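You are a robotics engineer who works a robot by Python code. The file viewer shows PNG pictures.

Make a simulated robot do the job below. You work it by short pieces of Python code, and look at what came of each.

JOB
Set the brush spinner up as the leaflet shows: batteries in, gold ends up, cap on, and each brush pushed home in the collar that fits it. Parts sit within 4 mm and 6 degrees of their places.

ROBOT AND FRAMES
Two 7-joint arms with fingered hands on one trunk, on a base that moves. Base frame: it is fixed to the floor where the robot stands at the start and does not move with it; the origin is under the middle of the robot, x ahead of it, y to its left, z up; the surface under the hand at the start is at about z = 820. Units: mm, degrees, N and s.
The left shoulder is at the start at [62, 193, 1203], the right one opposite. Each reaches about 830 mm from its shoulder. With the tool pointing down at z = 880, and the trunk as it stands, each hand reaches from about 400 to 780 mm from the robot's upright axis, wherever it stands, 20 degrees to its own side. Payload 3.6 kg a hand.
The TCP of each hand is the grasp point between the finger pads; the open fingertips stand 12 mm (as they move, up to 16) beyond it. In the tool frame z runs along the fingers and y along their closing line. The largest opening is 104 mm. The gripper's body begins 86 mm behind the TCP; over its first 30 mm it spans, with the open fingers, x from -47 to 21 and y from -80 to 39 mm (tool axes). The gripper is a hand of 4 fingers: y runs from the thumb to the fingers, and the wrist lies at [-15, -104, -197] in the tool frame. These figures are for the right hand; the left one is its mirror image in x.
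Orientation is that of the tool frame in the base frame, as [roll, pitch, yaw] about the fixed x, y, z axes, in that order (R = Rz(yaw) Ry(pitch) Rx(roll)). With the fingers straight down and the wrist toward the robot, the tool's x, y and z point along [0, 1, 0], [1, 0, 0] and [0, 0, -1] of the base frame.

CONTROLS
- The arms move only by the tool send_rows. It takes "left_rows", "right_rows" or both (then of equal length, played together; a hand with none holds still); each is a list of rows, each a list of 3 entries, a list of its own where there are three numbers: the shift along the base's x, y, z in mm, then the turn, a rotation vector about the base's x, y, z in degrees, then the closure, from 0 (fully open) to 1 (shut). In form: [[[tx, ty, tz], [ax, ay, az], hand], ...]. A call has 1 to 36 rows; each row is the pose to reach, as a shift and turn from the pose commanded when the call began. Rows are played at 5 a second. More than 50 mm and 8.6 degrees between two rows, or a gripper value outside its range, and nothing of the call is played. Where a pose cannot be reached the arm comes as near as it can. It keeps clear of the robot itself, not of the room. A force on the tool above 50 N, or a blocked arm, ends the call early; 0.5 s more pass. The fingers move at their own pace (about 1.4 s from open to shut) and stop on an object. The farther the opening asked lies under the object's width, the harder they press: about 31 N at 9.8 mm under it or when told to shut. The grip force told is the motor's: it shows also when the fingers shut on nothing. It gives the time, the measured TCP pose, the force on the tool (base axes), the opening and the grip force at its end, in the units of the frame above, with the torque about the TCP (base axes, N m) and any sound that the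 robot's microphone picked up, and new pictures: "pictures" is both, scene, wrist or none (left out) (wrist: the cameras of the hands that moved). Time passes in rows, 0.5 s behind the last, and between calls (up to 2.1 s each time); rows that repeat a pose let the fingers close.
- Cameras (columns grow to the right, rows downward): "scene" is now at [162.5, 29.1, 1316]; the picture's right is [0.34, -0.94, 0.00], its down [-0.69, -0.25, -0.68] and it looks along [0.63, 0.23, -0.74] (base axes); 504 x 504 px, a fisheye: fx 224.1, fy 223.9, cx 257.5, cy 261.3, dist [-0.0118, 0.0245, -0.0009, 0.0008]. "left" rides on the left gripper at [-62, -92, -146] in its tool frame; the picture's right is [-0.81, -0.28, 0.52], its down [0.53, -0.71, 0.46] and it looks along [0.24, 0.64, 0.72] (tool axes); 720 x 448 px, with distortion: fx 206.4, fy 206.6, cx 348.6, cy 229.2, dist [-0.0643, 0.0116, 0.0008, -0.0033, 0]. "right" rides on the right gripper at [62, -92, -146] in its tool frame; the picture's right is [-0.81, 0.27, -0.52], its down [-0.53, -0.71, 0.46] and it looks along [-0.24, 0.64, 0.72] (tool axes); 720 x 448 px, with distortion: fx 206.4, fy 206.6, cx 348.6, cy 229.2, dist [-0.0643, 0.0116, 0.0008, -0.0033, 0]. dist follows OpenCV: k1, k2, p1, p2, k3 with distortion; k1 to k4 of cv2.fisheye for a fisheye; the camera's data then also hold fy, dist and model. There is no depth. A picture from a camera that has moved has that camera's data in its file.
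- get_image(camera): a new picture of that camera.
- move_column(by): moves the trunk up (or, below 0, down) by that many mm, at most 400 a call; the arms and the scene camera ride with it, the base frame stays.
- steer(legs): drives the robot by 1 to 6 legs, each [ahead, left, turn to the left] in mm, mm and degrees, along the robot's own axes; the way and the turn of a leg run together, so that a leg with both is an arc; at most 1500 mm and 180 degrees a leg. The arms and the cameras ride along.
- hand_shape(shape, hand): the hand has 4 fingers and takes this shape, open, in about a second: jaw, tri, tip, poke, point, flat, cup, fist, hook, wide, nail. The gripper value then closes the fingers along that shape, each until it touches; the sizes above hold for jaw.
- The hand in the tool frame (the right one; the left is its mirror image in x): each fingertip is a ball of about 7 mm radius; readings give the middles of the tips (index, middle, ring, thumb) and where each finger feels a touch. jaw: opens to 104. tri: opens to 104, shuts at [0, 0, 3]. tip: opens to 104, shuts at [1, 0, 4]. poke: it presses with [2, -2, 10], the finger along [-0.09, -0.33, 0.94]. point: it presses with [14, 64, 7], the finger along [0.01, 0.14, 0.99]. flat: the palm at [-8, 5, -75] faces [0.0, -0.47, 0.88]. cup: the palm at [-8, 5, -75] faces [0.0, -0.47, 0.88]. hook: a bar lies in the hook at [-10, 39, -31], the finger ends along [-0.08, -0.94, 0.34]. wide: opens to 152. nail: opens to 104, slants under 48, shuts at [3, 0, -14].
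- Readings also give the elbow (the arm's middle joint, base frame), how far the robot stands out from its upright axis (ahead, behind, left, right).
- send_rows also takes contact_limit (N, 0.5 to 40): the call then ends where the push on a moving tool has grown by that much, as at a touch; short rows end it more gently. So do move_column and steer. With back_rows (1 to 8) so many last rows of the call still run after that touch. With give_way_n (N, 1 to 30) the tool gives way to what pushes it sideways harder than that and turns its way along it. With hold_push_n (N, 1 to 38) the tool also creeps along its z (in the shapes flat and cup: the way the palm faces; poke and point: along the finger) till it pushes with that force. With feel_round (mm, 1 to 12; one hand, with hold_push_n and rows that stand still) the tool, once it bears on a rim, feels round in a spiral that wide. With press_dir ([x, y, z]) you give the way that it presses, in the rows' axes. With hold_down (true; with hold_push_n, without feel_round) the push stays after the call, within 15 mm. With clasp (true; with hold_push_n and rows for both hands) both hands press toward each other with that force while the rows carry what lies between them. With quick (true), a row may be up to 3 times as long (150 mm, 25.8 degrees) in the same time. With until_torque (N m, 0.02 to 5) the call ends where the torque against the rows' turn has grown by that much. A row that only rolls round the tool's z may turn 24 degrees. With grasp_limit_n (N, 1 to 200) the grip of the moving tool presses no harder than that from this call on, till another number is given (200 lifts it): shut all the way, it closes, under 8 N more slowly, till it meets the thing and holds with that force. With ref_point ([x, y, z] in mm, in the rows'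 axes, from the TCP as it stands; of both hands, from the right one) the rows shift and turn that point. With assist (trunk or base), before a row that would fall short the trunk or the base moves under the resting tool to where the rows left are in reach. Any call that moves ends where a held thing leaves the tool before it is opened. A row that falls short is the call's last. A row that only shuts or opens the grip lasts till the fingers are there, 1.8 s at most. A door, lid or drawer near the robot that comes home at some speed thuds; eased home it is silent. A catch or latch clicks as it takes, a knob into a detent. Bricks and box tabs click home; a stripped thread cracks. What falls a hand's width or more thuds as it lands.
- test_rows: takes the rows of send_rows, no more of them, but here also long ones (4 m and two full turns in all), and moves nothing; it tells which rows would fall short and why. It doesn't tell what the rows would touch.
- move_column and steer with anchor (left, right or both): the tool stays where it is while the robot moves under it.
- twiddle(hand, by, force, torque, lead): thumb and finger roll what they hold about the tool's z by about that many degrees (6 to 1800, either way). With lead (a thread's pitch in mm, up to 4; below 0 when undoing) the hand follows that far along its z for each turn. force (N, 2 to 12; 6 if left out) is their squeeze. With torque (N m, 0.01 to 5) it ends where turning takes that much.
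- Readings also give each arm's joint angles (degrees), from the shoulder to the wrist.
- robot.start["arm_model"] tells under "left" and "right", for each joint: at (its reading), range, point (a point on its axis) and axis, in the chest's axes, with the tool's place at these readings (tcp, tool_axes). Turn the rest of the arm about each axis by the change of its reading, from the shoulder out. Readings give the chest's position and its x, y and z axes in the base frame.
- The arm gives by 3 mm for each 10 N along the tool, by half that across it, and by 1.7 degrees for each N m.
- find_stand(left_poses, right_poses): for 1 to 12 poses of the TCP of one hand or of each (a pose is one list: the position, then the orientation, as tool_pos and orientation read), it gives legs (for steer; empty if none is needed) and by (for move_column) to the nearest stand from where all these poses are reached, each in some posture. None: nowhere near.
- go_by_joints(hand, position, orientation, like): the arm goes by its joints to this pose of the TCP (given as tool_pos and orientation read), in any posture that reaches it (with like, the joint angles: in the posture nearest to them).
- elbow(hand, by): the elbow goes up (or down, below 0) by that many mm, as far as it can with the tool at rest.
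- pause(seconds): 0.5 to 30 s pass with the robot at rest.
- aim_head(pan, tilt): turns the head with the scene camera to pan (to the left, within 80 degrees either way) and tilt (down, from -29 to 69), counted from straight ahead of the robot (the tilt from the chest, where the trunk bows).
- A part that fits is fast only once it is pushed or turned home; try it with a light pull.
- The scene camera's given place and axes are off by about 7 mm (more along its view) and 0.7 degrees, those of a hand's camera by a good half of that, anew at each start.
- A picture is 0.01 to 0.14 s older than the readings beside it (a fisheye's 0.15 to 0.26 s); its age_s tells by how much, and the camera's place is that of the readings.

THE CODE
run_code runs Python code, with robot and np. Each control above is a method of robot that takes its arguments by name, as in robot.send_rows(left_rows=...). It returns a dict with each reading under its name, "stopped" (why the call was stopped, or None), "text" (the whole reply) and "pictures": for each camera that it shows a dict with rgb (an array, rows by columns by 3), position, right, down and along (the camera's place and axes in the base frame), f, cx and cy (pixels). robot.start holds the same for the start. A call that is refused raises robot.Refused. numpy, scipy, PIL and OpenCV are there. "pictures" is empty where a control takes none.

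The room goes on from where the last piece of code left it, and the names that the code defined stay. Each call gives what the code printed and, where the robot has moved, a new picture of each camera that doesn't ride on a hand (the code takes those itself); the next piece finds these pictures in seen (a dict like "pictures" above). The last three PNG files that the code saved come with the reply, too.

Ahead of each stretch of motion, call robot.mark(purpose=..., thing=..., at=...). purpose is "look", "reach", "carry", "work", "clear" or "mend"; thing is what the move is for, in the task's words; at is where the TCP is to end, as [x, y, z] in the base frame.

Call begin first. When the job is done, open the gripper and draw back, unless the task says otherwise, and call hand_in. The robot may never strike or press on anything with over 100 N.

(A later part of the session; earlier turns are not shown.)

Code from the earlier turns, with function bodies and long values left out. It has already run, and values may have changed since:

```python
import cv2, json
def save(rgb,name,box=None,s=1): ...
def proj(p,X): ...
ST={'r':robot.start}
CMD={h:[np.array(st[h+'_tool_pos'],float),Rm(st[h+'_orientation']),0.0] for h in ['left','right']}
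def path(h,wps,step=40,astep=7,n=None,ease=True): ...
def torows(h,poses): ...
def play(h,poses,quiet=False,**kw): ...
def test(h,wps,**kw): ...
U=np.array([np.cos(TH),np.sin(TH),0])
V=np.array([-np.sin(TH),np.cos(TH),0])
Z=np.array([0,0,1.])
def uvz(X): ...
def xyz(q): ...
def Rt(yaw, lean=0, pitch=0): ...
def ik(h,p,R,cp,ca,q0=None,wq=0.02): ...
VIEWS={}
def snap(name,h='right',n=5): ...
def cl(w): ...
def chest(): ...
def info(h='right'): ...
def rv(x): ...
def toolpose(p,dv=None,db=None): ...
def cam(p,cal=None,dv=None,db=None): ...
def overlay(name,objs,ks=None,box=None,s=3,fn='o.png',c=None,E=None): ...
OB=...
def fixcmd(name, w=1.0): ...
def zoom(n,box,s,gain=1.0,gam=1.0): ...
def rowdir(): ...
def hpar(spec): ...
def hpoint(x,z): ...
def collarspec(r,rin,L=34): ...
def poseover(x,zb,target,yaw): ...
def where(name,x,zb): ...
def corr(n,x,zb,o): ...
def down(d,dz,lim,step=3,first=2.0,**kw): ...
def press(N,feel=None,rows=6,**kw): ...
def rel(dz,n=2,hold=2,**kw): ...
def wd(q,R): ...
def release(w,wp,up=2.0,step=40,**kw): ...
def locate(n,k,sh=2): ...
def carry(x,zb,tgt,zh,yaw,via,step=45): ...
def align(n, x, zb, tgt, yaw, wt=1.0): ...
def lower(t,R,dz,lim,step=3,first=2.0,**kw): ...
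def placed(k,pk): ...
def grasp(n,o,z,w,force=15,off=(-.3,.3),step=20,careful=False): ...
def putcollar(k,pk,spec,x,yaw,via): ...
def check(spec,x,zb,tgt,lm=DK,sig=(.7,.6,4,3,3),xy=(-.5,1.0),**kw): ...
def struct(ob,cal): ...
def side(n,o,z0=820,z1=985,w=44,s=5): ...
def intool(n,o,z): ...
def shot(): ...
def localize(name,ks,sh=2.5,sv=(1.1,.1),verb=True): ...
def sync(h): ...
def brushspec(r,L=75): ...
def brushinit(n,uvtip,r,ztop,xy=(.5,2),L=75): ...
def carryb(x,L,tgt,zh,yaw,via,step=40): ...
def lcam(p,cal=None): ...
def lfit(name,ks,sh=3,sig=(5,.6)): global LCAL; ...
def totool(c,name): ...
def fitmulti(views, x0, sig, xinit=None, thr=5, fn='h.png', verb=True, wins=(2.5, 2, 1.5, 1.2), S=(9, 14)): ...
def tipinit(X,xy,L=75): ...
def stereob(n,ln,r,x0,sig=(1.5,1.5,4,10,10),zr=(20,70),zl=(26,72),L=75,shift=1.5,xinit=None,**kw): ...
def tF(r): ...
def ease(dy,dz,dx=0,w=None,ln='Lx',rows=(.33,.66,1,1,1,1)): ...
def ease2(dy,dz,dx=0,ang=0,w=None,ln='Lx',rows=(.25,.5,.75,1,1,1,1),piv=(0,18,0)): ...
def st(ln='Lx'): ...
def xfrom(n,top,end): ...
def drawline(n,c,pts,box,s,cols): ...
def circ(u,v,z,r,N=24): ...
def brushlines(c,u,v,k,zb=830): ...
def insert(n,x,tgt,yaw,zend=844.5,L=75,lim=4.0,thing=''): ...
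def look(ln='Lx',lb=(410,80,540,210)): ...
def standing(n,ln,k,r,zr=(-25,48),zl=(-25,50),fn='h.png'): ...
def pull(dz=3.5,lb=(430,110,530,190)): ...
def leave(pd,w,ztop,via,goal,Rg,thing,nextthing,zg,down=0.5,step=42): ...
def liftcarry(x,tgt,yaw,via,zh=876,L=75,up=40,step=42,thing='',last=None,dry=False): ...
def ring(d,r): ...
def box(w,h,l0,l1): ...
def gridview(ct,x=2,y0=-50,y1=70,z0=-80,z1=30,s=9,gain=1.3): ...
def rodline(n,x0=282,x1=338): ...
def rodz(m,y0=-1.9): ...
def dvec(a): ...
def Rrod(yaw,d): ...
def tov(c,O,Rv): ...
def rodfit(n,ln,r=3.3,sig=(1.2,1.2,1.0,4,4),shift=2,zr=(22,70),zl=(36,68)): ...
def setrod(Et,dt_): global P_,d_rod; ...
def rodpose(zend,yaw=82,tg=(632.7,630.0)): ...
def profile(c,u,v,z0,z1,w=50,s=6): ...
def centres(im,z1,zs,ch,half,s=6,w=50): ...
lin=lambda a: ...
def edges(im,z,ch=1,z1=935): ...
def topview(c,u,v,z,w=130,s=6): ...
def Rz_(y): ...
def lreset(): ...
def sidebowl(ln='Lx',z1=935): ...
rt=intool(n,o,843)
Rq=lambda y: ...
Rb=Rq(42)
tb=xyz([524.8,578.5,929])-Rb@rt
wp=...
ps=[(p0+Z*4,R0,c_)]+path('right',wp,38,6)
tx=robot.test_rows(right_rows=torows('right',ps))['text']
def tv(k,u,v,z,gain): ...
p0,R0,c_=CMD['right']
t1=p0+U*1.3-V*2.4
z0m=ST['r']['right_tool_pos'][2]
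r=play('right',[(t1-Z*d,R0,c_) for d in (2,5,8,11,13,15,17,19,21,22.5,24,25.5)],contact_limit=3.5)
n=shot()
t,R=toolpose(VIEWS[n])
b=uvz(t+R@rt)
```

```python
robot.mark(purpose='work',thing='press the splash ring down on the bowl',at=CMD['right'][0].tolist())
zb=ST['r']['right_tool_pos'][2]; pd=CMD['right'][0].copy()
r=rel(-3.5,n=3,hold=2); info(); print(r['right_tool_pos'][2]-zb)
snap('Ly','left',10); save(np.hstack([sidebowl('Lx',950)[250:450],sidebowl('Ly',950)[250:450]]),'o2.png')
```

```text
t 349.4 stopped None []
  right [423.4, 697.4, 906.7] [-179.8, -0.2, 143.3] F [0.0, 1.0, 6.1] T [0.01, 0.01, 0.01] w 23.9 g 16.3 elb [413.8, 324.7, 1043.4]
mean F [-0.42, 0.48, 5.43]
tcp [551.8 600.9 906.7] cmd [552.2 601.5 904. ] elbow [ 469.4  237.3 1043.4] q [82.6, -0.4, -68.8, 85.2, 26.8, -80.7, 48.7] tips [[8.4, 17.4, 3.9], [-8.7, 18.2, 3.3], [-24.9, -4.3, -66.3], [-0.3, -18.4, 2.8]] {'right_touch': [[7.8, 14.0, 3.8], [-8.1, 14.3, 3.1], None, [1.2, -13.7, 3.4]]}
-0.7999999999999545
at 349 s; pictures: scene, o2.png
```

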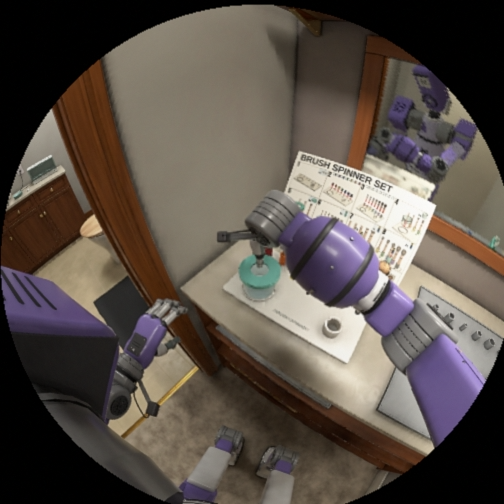

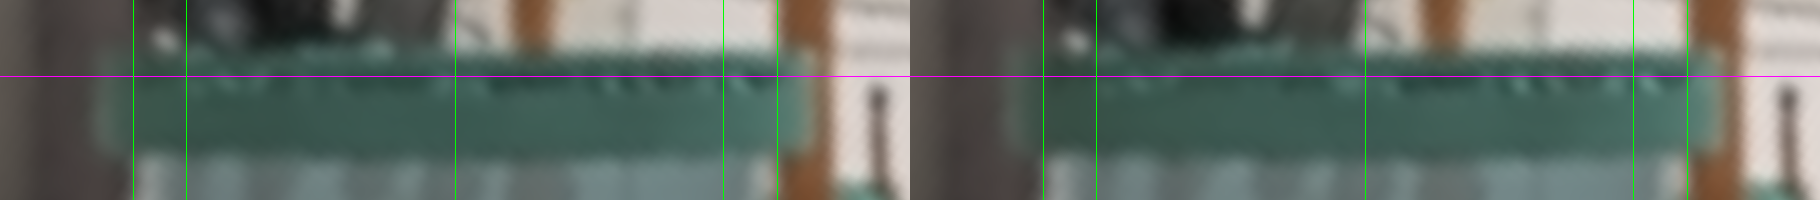

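```python
p0,R0,c_=CMD['right']; q=uvz(pd); o=OB['body']
first=[(pd-Z*1,R0,c_),(pd,R0,cl(42))]
wp=[(pd+Z*18,R0,None),(xyz([q[0]-3,q[1]-14,945]),R0,None),(xyz([545,460,968]),Rt(32),None),(xyz([558,320,980]),Rt(21),cl(46)),(xyz([605,140,995]),Rt(12),cl(48)),(xyz([628,-90,995]),Rt(6),cl(48)),(xyz([o['u'],o['v'],978]),Rt(5),cl(48))]
old=list(CMD['right']); CMD['right']=list(first[-1]); ps=path('right',wp,44,7); CMD['right']=old
tx=robot.test_rows(right_rows=torows('right',first+ps))['text']; print(len(ps),tx)
if tx.startswith('every'):
    robot.mark(purpose='clear',thing='splash ring',at=xyz([q[0]-3,q[1]-14,945]).tolist())
    r=play('right',first+ps[:2])
    robot.mark(purpose='reach',thing='spinner',at=xyz([o['u'],o['v'],928]).tolist())
    r=play('right',ps[2:]); info()
    n=shot(); localize(n,['neck','body','cap','bat1','bat2'])
    overlay(n,OB,['neck','body','cap','bat1','bat2'],box=(240,200,440,360),s=6,fn='o1.png')
    snap('Lx','left',8); save(sidebowl(z1=950),'o2.png')
    # unwrapped body for the button's place
    def unwrap(c,u,v,r,z0,z1,a0=90,a1=270,s=6):
        A_=np.radians(np.linspace(a0,a1,int((a1-a0)*3))); Zs=np.linspace(z1,z0,int((z1-z0)*s))
        X=xyz([u,v,0])[None,None]+r*(np.cos(A_)[None,:,None]*U+np.sin(A_)[None,:,None]*V)+Zs[:,None,None]*Z
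        px=proj(c,X.reshape(-1,3)).reshape(len(Zs),len(A_),2).astype(np.float32)
        im=np.clip(cv2.remap(c['rgb'].astype(np.float32),px[...,0],px[...,1],cv2.INTER_CUBIC)*1.3,0,255).astype(np.uint8).copy()
        for a in range(a0,a1+1,30): cv2.line(im,((a-a0)*3,0),((a-a0)*3,im.shape[0]),(255,0,0) if a==180 else (0,255,255),1)
        for z in range(int(z0/10+1)*10,int(z1),10): cv2.putText(im,str(z),(2,int((z1-z)*s)+4),0,.45,(255,255,0),1)
        return im
    save(np.hstack([unwrap(cam(VIEWS[k]),o['u'],o['v'],17,835,955) for k in('R108','R109',n)]),'o3.png')
```

```text
20 every row is in reach
right fingertips at the last pose, as now bent (base frame): [[660.0, 3.0, 973.0], [665.0, -14.0, 974.0], [649.0, -36.0, 1043.0], [628.0, -15.0, 974.0]]
t 350.7 stopped None []
  right [421.7, 667.9, 952.6] [-179.8, -0.1, 141.8] F [-0.3, 0.2, -0.5] T [0.01, 0.01, 0.02] w 40.0 g 0.1 elb [434.1, 309.4, 1052.7]
t 354.7 stopped None []
  right [644.8, -11.0, 976.9] [180.0, -0.3, 106.5] F [-0.1, -0.4, -0.4] T [0.02, -0.01, 0.0] w 47.4 g 0.0 elb [291.9, -112.2, 1301.1]
tcp [ 630.1 -137.1  976.9] cmd [ 631.2 -136.8  978. ] elbow [ 264.3 -167.2 1301.1] q [59.1, 115.1, -62.0, 102.7, 104.8, -25.2, 3.4] tips [[9.8, 29.2, 4.0], [-9.0, 31.3, 3.1], [-24.5, -7.0, -55.9], [-0.8, -30.8, 3.2]] {}
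localized on 5 [1.49, -0.11, 0.42, -0.02, 0.03, 0.08]
at 355 s; pictures: scene, o1.png, o2.png, o3.png
```

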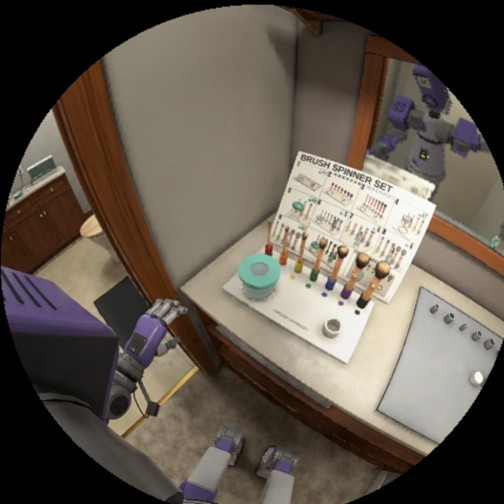

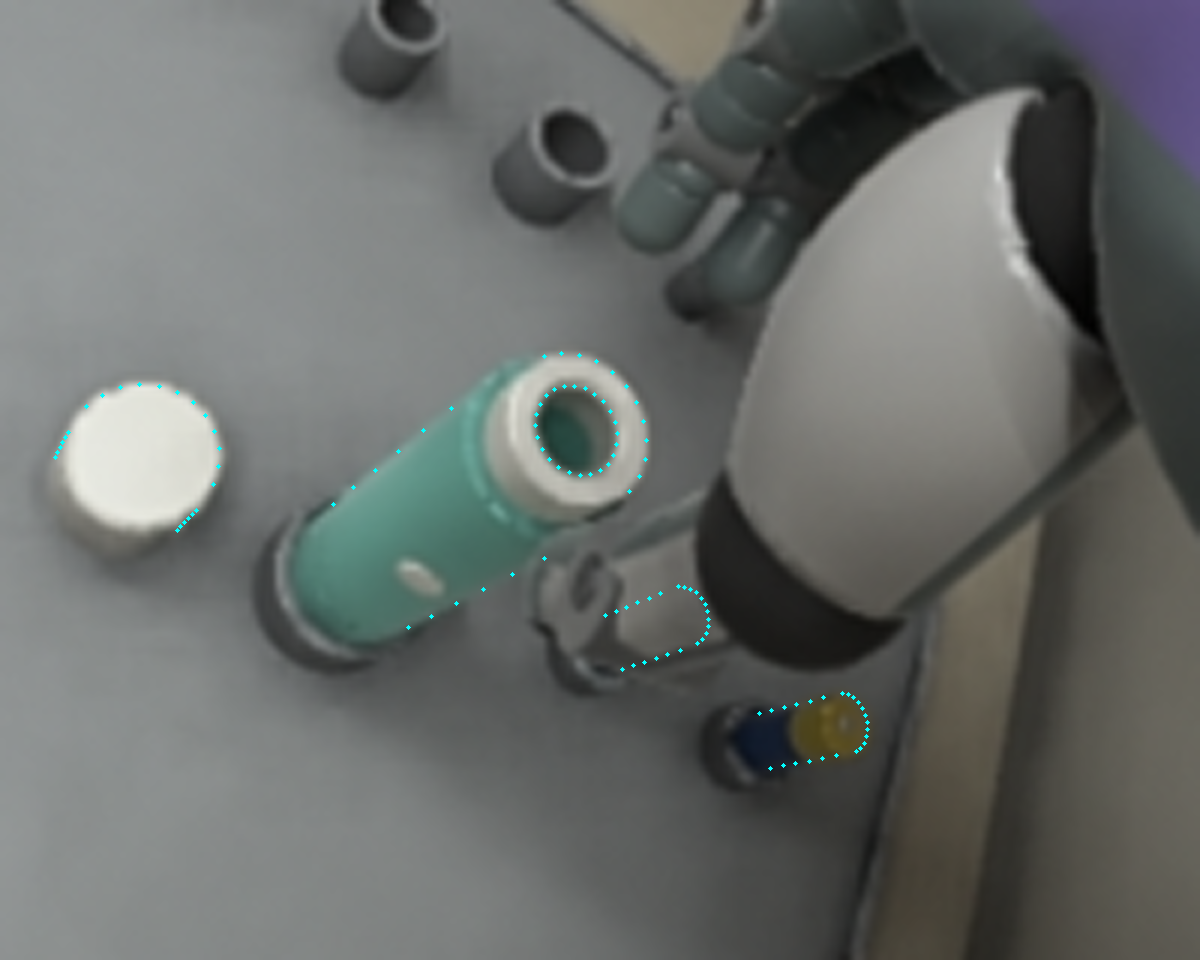

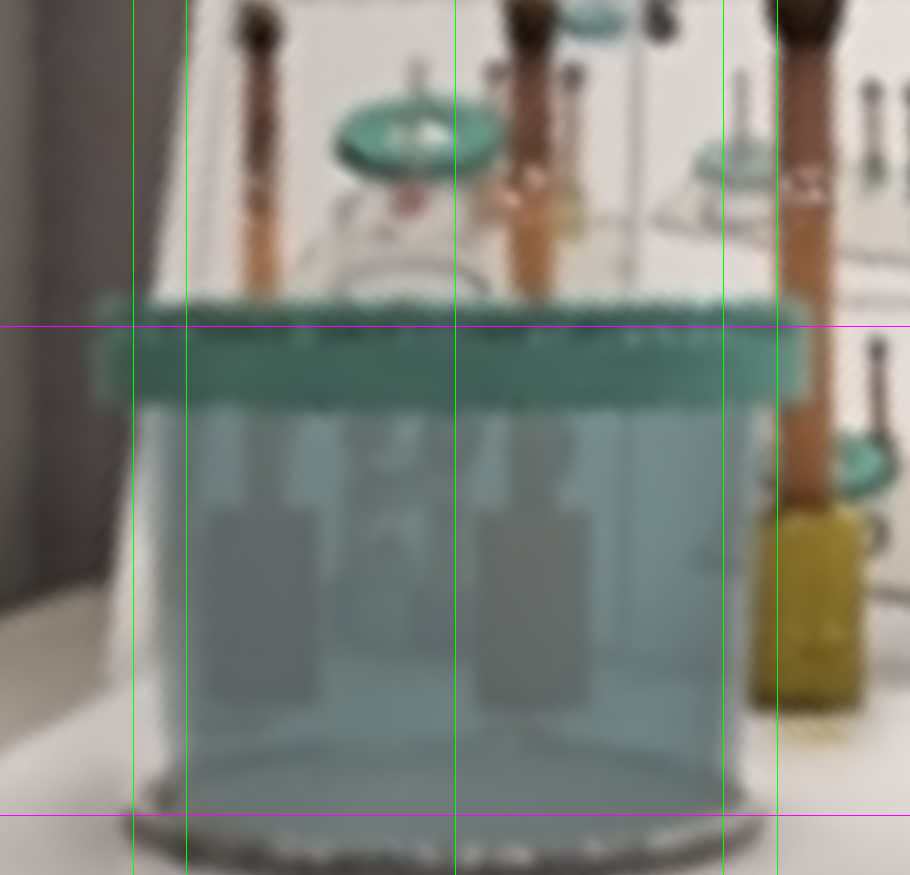

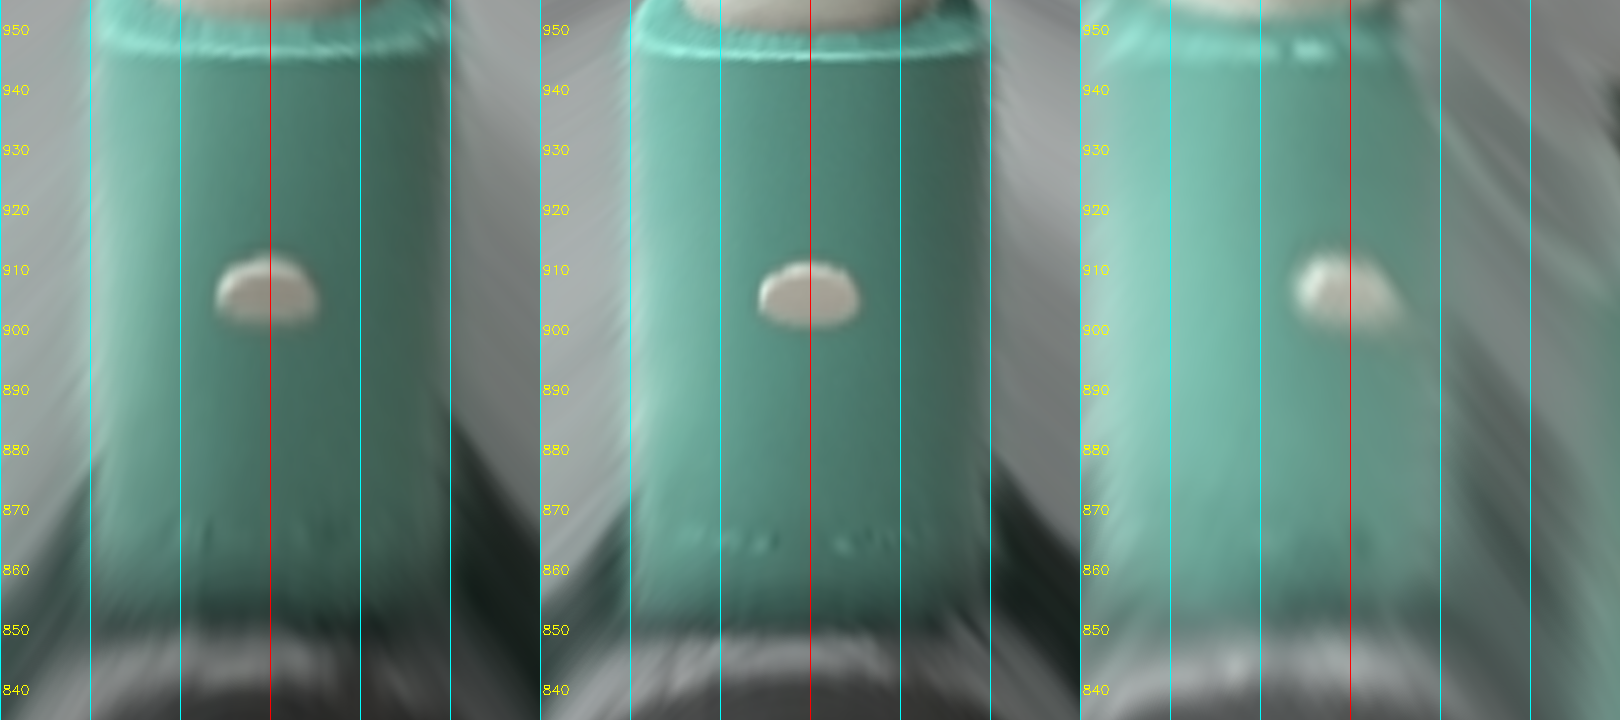

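```python
o=OB['body']
r=grasp(n,o,932,21,force=18,off=(0,.7),step=18)
n=shot(); localize(n,['cap','bat1','bat2','neck','body'])
overlay(n,OB,['neck','body','cap'],box=(240,190,440,350),s=5,fn='o1.png')
x=xfrom(n,[o['u'],o['v'],905],[o['u'],o['v'],830]); print(x)
Rs0=toolpose(VIEWS[n])[1]
```

```text
offset [-0.3 -1.  -0.9] [0.34, 0.15, 0.15]
t 357.3 stopped None []
  right [644.5, -9.0, 931.4] [-180.0, -0.2, 106.4] F [-0.2, 0.1, -0.7] T [0.01, -0.03, -0.01] w 26.5 g 16.9 elb [313.1, -112.9, 1286.6]
tcp [ 630.2 -135.1  931.4] cmd [ 630.5 -136.9  932. ] elbow [ 284.9 -172.1 1286.6] q [55.4, 111.3, -64.9, 101.6, 99.1, -18.6, 7.7] tips [[9.1, 20.1, 4.8], [-8.1, 19.0, 2.8], [-25.2, -7.0, -62.2], [0.7, -18.7, 1.9]] {'right_touch': [[6.3, 17.5, 4.6], [-7.1, 16.9, 3.1], None, [1.7, -13.9, 2.9]]}
localized on 3 [0.91, -0.21, -0.53, -0.0, -0.0, 0.11]
[-0.7  0.7 23.3 -0.  -0.2]
at 357 s; pictures: scene, o1.png
```

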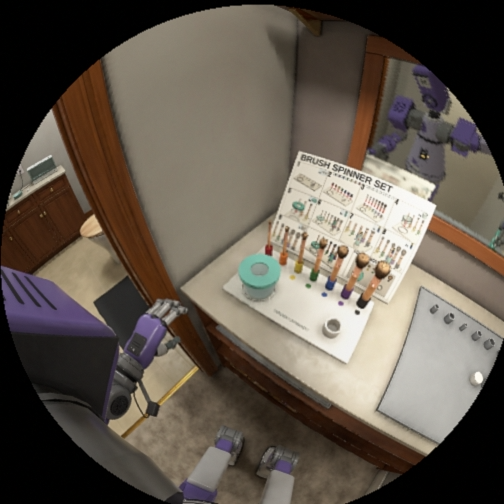

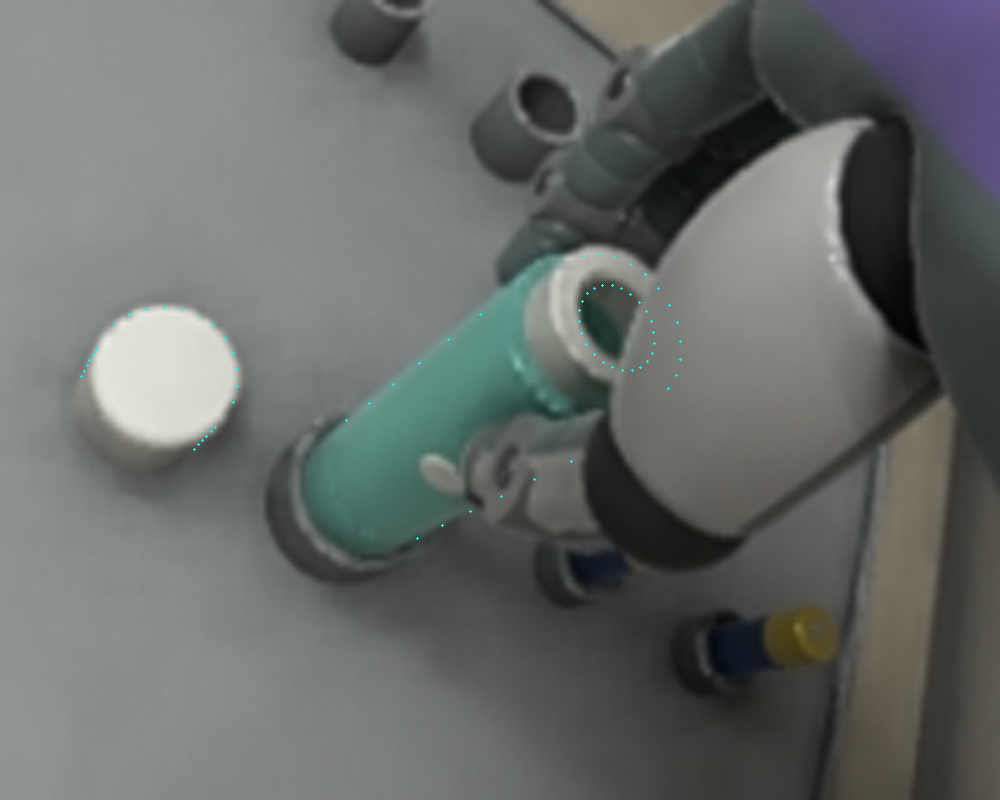

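```python
r=liftcarry(x,OB['sock'],8,[([626,-100,980],5),([608,60,985],6),([582,220,985],7)],zh=871,up=36,thing='spinner into its socket',last=Z*8-V*25+U*6)
if r:
    n=shot(); snap('Lx','left',10); localize(n,['dG','dB','dP','dK','sock','blue','purple','black']); lreset(); _=lfit('Lx',['green','blue','purple','yellow','sock'],sig=(2,.25))
    TCOL=np.array([-.6,.3])
    x2=stereob(n,'Lx',15.9,x,zr=(12,70),zl=(8,70),shift=2.5,col=None)
    print(where(n,x,75))
    overlay(n,OB,['sock','dK','dP','dB'],box=(240,200,420,360),s=6,fn='o1.png')
```

```text
t 361.4 stopped None []
  right [448.6, 460.8, 971.9] [180.0, 0.0, 108.9] F [-0.5, 0.8, -0.9] T [-0.03, 0.05, -0.04] w 26.2 g 17.3 elb [494.2, 166.0, 1104.9]
tcp [530.2 364.  971.9] cmd [529.4 365.1 972.8] elbow [ 517.1   65.9 1104.9] q [93.2, 33.1, -75.3, 133.3, 39.8, -111.0, 94.5] tips [[8.2, 19.5, 2.4], [-8.9, 19.7, 2.9], [-24.7, -4.2, -65.4], [-0.5, -20.0, 2.2]] {'right_touch': [[6.1, 16.0, 3.5], [-8.0, 16.5, 2.9], None, [-0.3, -13.8, 1.5]]}
localized on 8 [0.71, 0.24, -0.36, -0.0, -0.01, -0.01]
left cam [-1.74, 3.28, -0.02, -0.25, -0.24, -0.17] n 183 med 0.13
stereo [-0.95, 1.17, 24.58, 0.14, -0.15] sd [0.7 1.1 0.3 0.7 0.5] n [np.int64(67), np.int64(79)] med 0.2
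end [531.4 362.7 869.2] tilt [-0.1 -0.2]
(array([531.2, 362.8, 870.5]), array([ 0., -0., -1.]))
at 361 s; pictures: scene, h.png, o1.png
```

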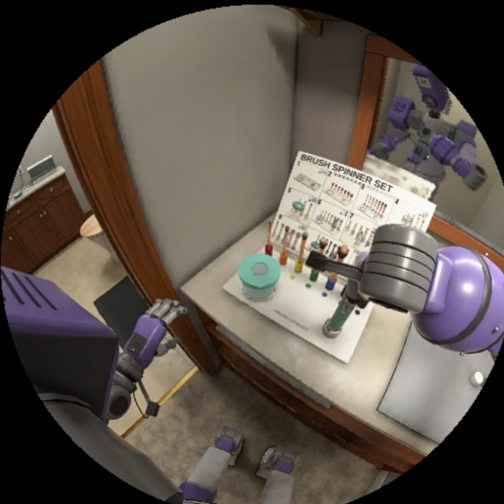

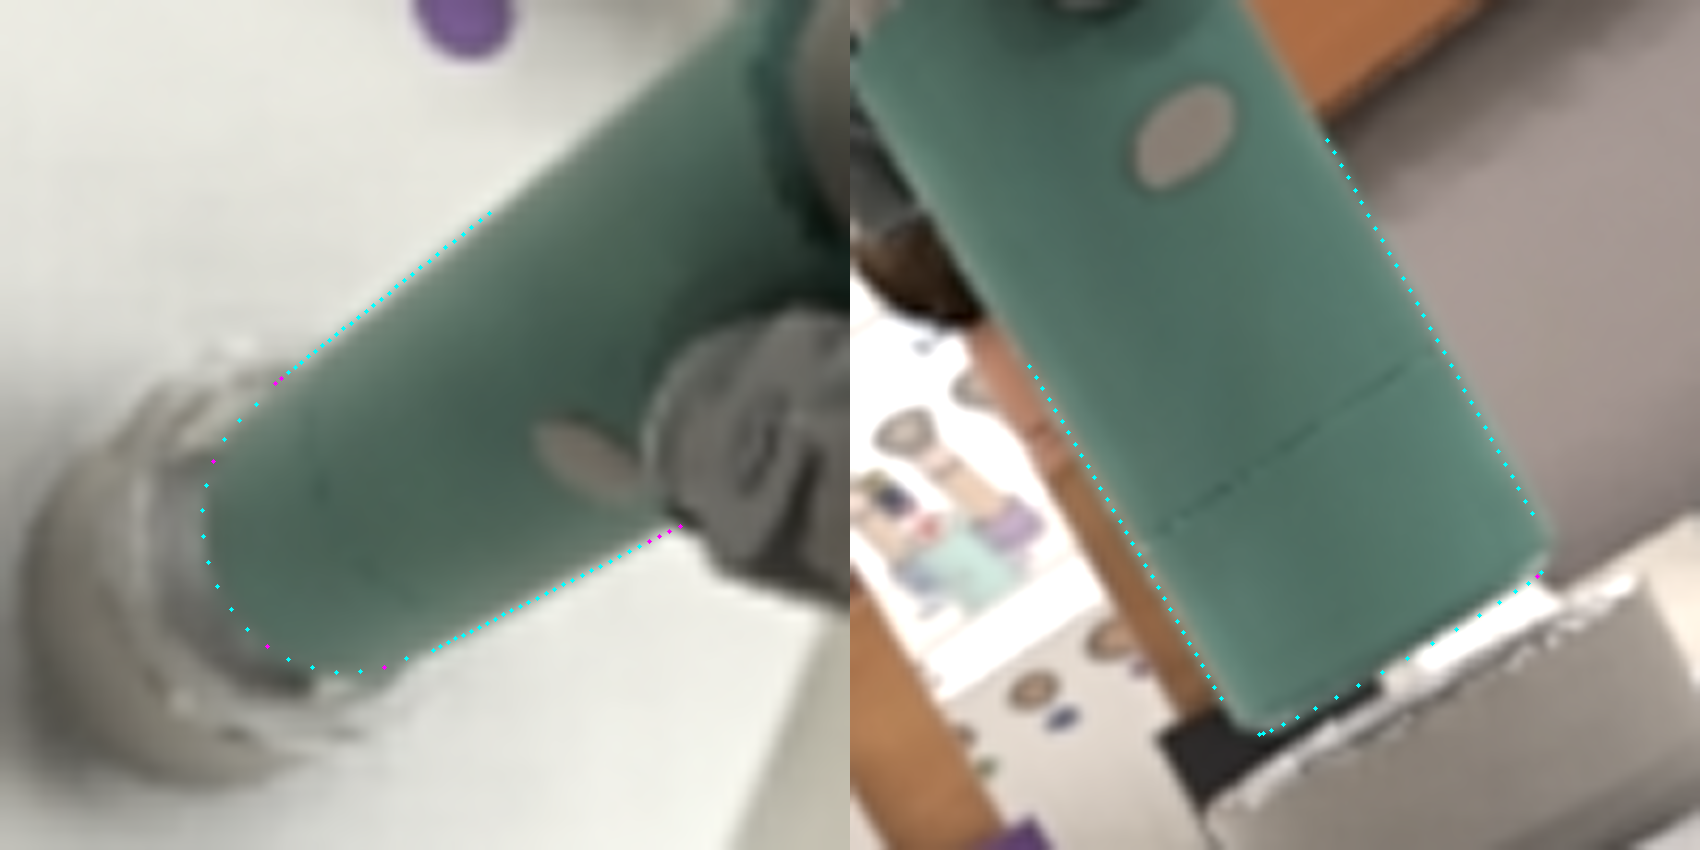

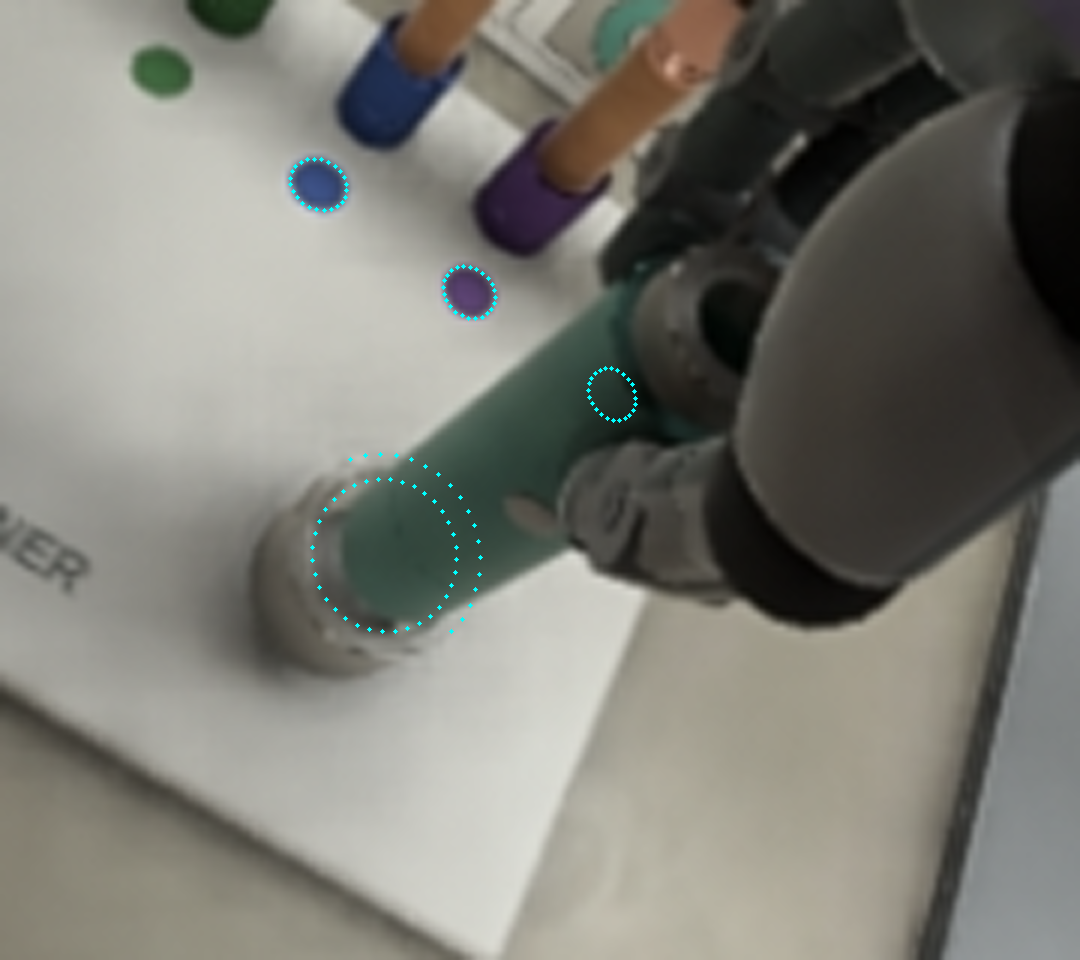

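```python
x=(x+x2)/2
r=insert(n,x,OB['sock'],8,zend=829,lim=4,thing='spinner into its socket')
n=shot(); snap('Lx','left',10); localize(n,['dG','dB','dP','blue','purple','black'])
print(where(n,x,75))
def sidespin(ln='Lx',z0=825,z1=985,s=6):
    im,e=profile(lcam(VIEWS[ln]),530.2,364.6,z0,z1,w=70,s=s); im=np.clip(im*1.15,0,255).astype(np.uint8).copy()
    for z in range(int(np.ceil(z0/10)*10),z1,10): cv2.line(im,(0,int((z1-z)*s)),(14,int((z1-z)*s)),(255,0,255),1); cv2.putText(im,str(z),(16,int((z1-z)*s)+4),0,.45,(255,0,255),1)
    for x_ in(-16,0,16): cv2.line(im,(int((35+x_)*s),0),(int((35+x_)*s),im.shape[0]),(0,255,0),1)
    return im
save(np.hstack([sidespin(),zoom(n,(270,200,430,360),6,1.2)]),'o1.png')
```

```text
offset [ 0.9 -1.4 -0.5] [-0.24, -0.1, -0.38]
t 364.7 stopped stopped in row 13 (right hand): the force on the tool changed by as much as was asked; the commanded pose now lies on the row's line, as far along as the tool got []
  right [446.0, 463.3, 936.1] [-180.0, -0.1, 109.5] F [0.9, -0.3, 1.2] T [0.03, -0.01, 0.03] w 26.0 g 15.1 elb [494.6, 163.6, 1112.9]
tcp [528.1 366.9 936.1] cmd [528.1 366.9 936.1] elbow [ 517.1   63.5 1112.9] q [95.3, 34.1, -85.6, 131.7, 36.7, -103.9, 99.2] tips [[7.8, 19.2, 3.2], [-9.1, 19.2, 3.4], [-24.7, -4.2, -65.4], [0.2, -20.6, 3.8]] {'right_touch': [[5.5, 16.8, 3.4], [-7.3, 15.2, 2.8], None, [1.3, -12.9, 2.8]]}
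end z 833.7
localized on 5 [0.55, 0.27, 0.66, 0.03, -0.02, -0.03]
(array([529.4, 365.9, 834. ]), array([-0., -0., -1.]))
at 365 s; pictures: scene, o1.png
```

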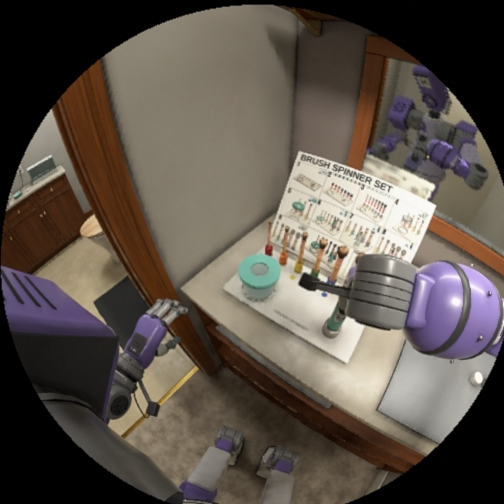

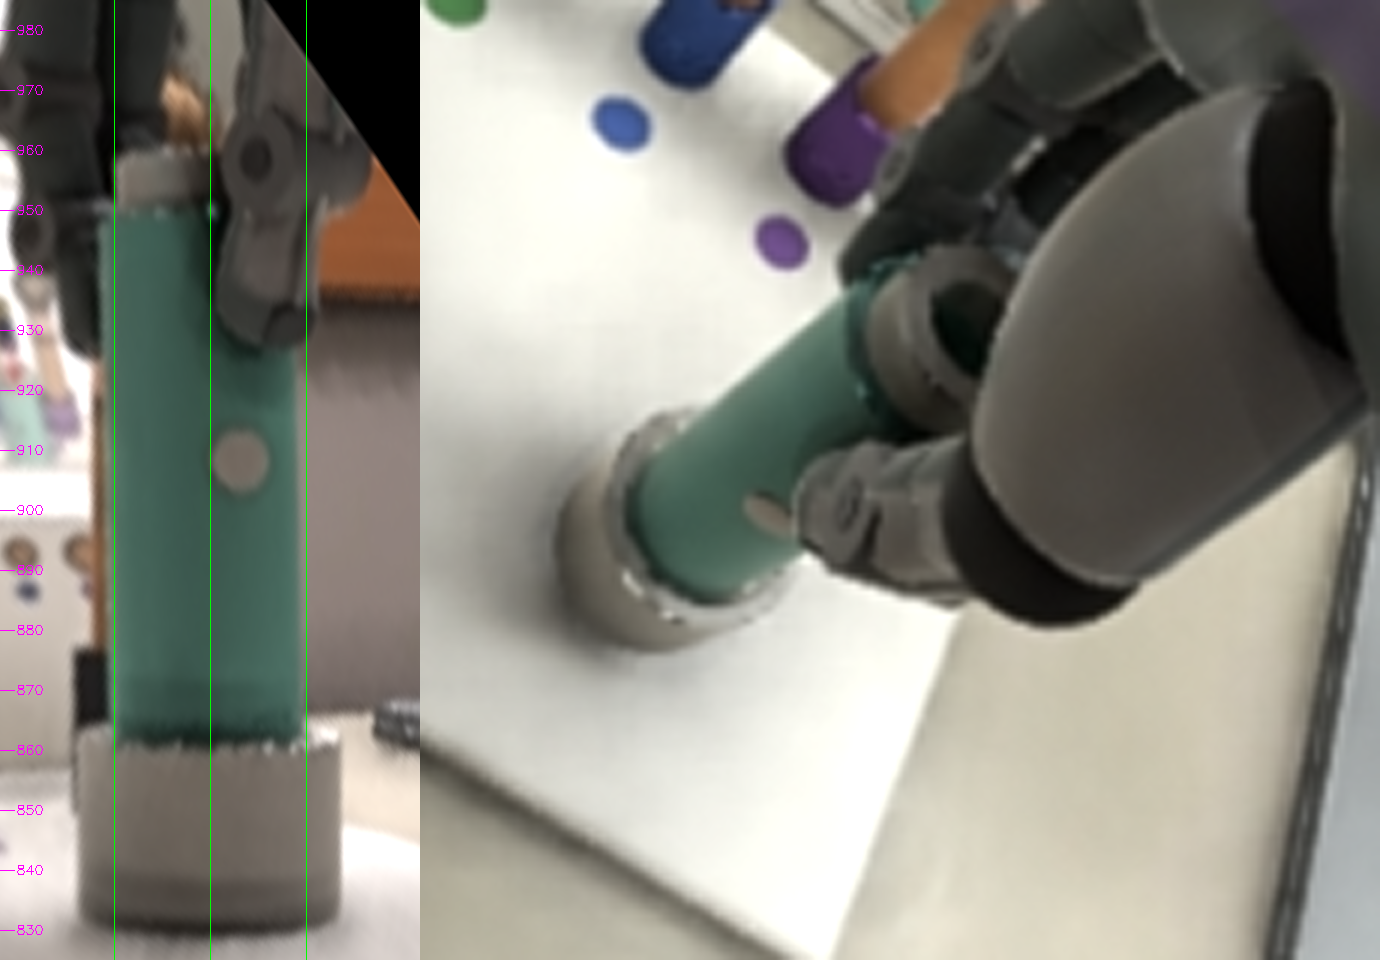

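```python
for yaw in (10,25,40):
    for z in (1012,):
        print(yaw,z,test('right',[(xyz([530,365,z]),Rt(yaw),None)],step=20))
        q_,e_,el=ik('right',xyz([530,365,z]),Rt(yaw),*chest()[:2],ST['r']['right_joint angles']); print(np.round(q_),e_,el)
```

```text
10 1012 every row is in reach
right fingertips at the last pose, as now bent (base frame): [[463.0, 477.0, 1009.0], [469.0, 461.0, 1009.0], [453.0, 438.0, 1078.0], [429.0, 455.0, 1009.0]]
[ 129.   34. -102.  134.   60.  -90.  109.] 0.016326882046342077 [ 502.8  165.8 1262.2]
25 1012 every row is in reach
right fingertips at the last pose, as now bent (base frame): [[459.0, 480.0, 1009.0], [469.0, 467.0, 1009.0], [460.0, 440.0, 1078.0], [432.0, 451.0, 1009.0]]
[123.  41. -97. 136.  56. -84.  90.] 0.008124865131977872 [ 504.5  131.2 1233.7]
40 1012 every row is in reach
right fingertips at the last pose, as now bent (base frame): [[454.0, 482.0, 1009.0], [467.0, 472.0, 1009.0], [465.0, 444.0, 1078.0], [436.0, 447.0, 1009.0]]
[115.  47. -88. 135.  56. -77.  70.] 0.007537142672472025 [ 500.9  101.7 1203. ]
at 365 s; pictures: scene
```

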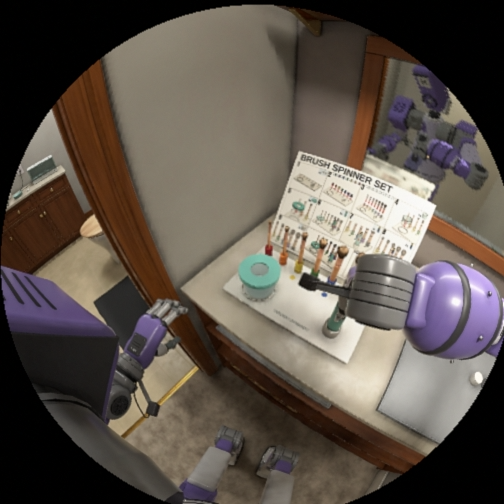

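```python
def leave2(w,ztop,via,goal,Rg,wg,thing,nextthing,zg,step=44,up=0.5):
    p0,R0,c_=CMD['right']; q=uvz(p0)
    first=[(p0+Z*up,R0,cl(w))]
    wp=[(xyz([q[0],q[1],(q[2]+ztop)/2]),R0,None),(xyz([q[0]+1,q[1]-5,ztop]),R0,None)]+[(xyz(a),b,cl(wg) if i==len(via)-1 else None) for i,(a,b) in enumerate(via)]+[(xyz(goal),Rg,cl(wg))]
    old=list(CMD['right']); CMD['right']=list(first[-1]); ps=path('right',wp,step); CMD['right']=old
    tx=robot.test_rows(right_rows=torows('right',first+ps))['text']
    if not tx.startswith('every'): print(tx); return None
    k=[i for i,p_ in enumerate(ps) if p_[0][2]>ztop-8][0]
    robot.mark(purpose='clear',thing=thing,at=xyz([q[0]+1,q[1]-5,ztop]).tolist())
    r=play('right',first+ps[:k+1])
    if r['stopped']: return r
    robot.mark(purpose='reach',thing=nextthing,at=xyz([goal[0],goal[1],zg]).tolist())
    r=play('right',ps[k+1:]); info(); return r
o=OB['bat1']
r=leave2(46,982,[([565,270,990],Rt(8)),([615,80,975],Rt(0)),([648,-170,925],Rt(-15))],[o['u'],o['v'],902],Rt(-17),28,'spinner','first battery',873)
if r:
    n=shot(); localize(n,['cap','bat1','bat2'])
    overlay(n,OB,['cap','bat1','bat2'],box=(220,190,420,350),s=6,fn='o1.png')
    snap('Lx','left',8); save(sidespin(),'o2.png')
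```

```text
t 366.8 stopped None []
  right [451.1, 451.4, 984.4] [-180.0, -0.2, 109.5] F [1.0, 0.7, -0.9] T [0.01, 0.0, 0.05] w 46.5 g 0.1 elb [502.2, 151.2, 1153.3]
t 370.2 stopped None []
  right [677.4, -68.6, 902.4] [180.0, 0.1, 84.4] F [0.4, -0.1, 1.2] T [-0.01, 0.04, -0.02] w 28.7 g 0.0 elb [310.8, -119.5, 1216.9]
tcp [ 650.8 -200.   902.4] cmd [ 651.5 -201.8  902. ] elbow [ 281.4 -178.1 1216.9] q [89.8, 103.3, -90.3, 92.0, 70.1, -32.4, 39.7] tips [[9.1, 20.4, 4.3], [-8.5, 21.2, 3.4], [-24.5, -7.0, -55.9], [-0.2, -20.5, 2.7]] {}
localized on 2 [0.72, 0.7, 0.09, -0.04, 0.0, 0.11]
at 370 s; pictures: scene, o1.png, o2.png
```

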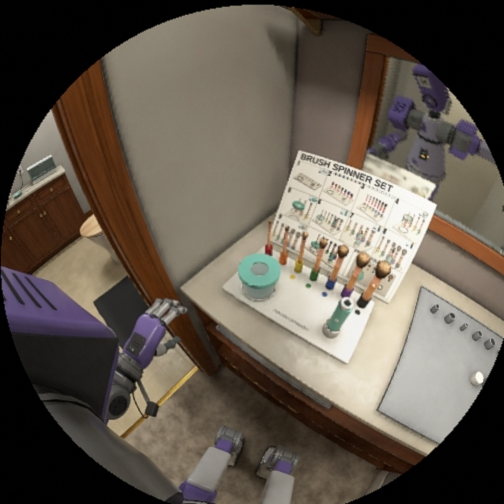

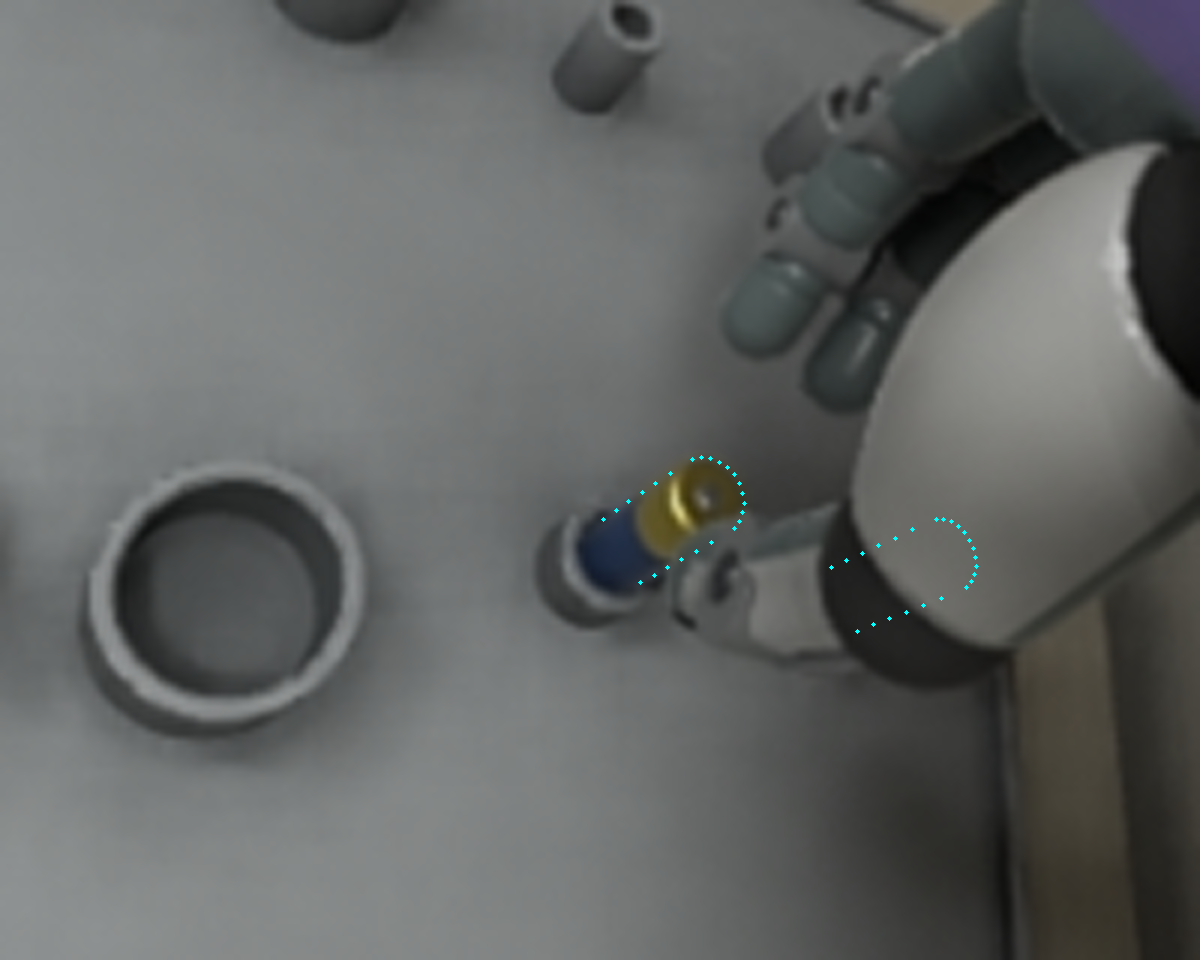

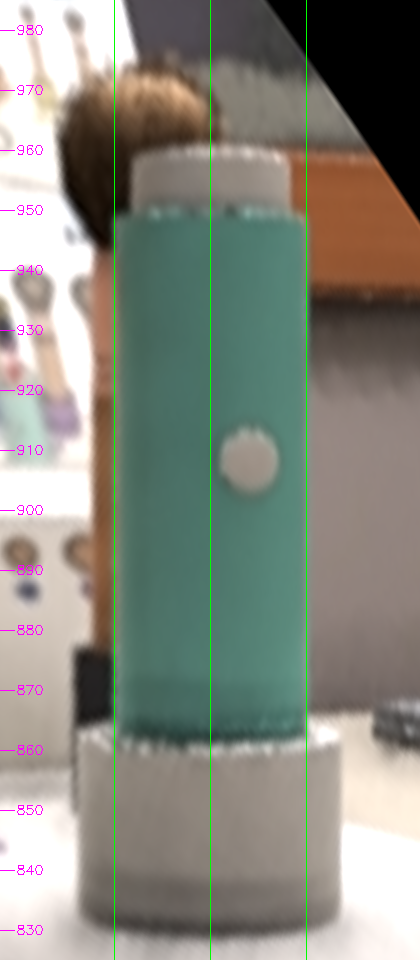

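```python
o=OB['bat1']
r=grasp(n,o,874,4.8,force=12,off=(0,.8),step=14)
n=shot(); localize(n,['cap'])
overlay(n,OB,['cap','bat1','bat2'],box=(260,200,420,330),s=6,fn='o1.png')
x=xfrom(n,[o['u'],o['v'],880],[o['u'],o['v'],805]); print(x)
tc=r.get('right_touch')
SP=dict(u=530.2,v=364.5)
if tc and all(tc[i] is not None for i in(0,1,3)) and 6<r['right_width']<12.5:
    r=liftcarry(x,SP,30,[([645,-170,935],-14),([618,40,990],2),([585,200,1015],16),([550,305,1022],26)],zh=967,L=50,up=30,thing='first battery into the spinner',last=Z*6-V*20+U*5)
```

```text
offset [-0.   1.6  0.2] [-0.09, 0.02, 0.16]
t 372.6 stopped None []
  right [676.5, -71.1, 874.0] [179.9, 0.1, 84.4] F [0.5, 1.0, -0.1] T [0.02, 0.01, -0.01] w 11.8 g 9.2 elb [324.5, -115.3, 1214.9]
tcp [ 649.5 -202.3  874. ] cmd [ 650.8 -201.5  874. ] elbow [ 295.6 -176.6 1214.9] q [87.9, 100.9, -93.4, 89.6, 67.3, -27.7, 43.3] tips [[7.7, 11.9, 3.0], [-8.7, 10.0, 3.6], [-24.5, -6.9, -61.4], [0.9, -10.4, 1.5]] {'right_touch': [[4.7, 8.4, 2.8], [-4.9, 7.0, 3.2], None, [1.1, -4.4, 2.1]]}
localized on 1 [0.18, 0.35, -0.04, 0.0, 0.0, -0.01]
[ 0.6  0.7 -9.4  0.   0.1]
t 377.1 stopped None []
  right [448.0, 459.1, 1012.7] [-179.9, -0.1, 131.2] F [0.8, -0.6, 0.2] T [-0.01, 0.0, 0.02] w 10.2 g 12.2 elb [504.8, 120.3, 1167.8]
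tcp [ 529.3  362.4 1012.7] cmd [ 529.9  363.7 1011.1] elbow [ 518.6   19.1 1167.8] q [105.4, 42.8, -78.3, 136.0, 52.5, -91.2, 77.1] tips [[9.7, 11.6, 3.1], [-8.7, 10.0, 3.6], [-25.5, -4.9, -65.1], [0.0, -9.1, 2.1]] {'right_touch': [[6.0, 7.2, 2.7], [-4.6, 6.8, 3.7], None, [-0.1, -3.8, 1.3]]}
at 377 s; pictures: scene, o1.png
```

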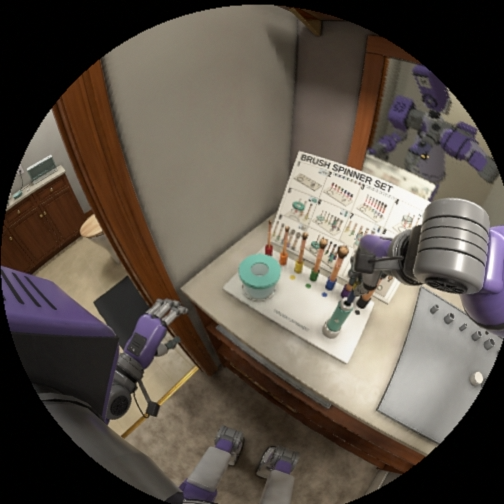

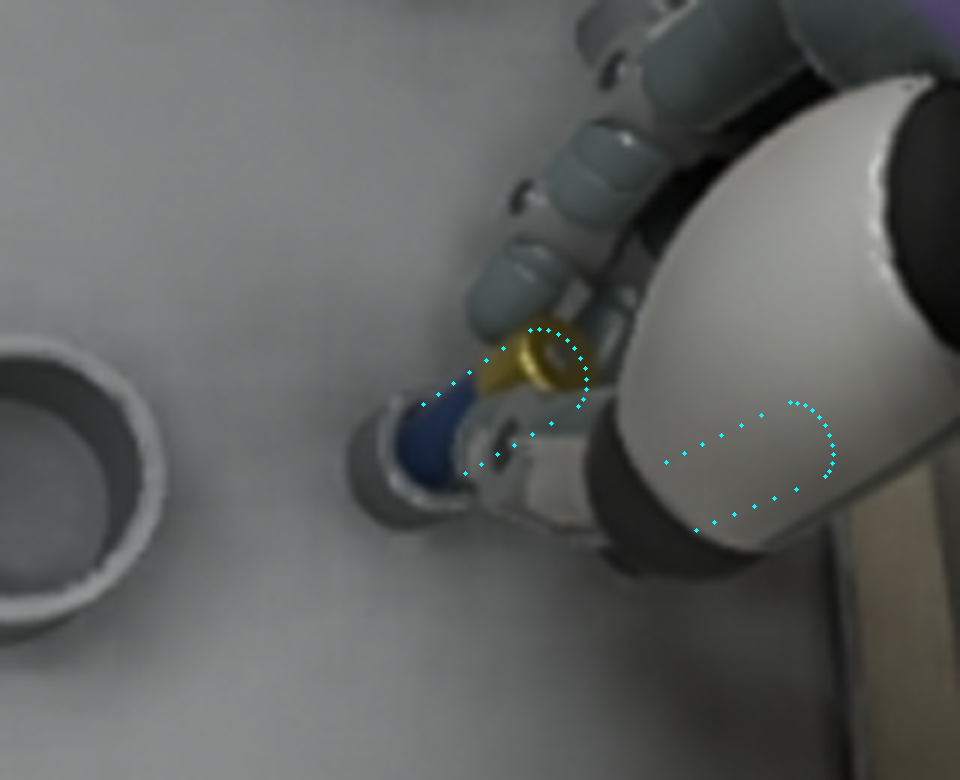

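```python
OB['neck2']=dict(OB['neck'],u=530.2,v=364.5,z0=948,z1=957.6); OB['body2']=dict(OB['body'],u=530.2,v=364.5,z0=865,z1=945)
n=shot(); snap('Lx','left',10); localize(n,['dY','dG','dB','dP','blue','green','yellow','sock','body2'])
overlay(n,OB,['neck2','body2','sock'],box=(290,220,390,320),s=11,fn='o1.png')
save(np.hstack([sidespin(z0=930,z1=1020,s=10),cv2.resize(zoom('Lx',(440,0,560,90),10),(1200,900))]),'o2.png')
print(where(n,x,50))
```

```text
localized on 9 [0.28, -0.4, -0.97, -0.05, 0.0, -0.01]
(array([530.1, 362.8, 968.2]), array([-0., -0., -1.]))
at 377 s; pictures: o1.png, o2.png
```

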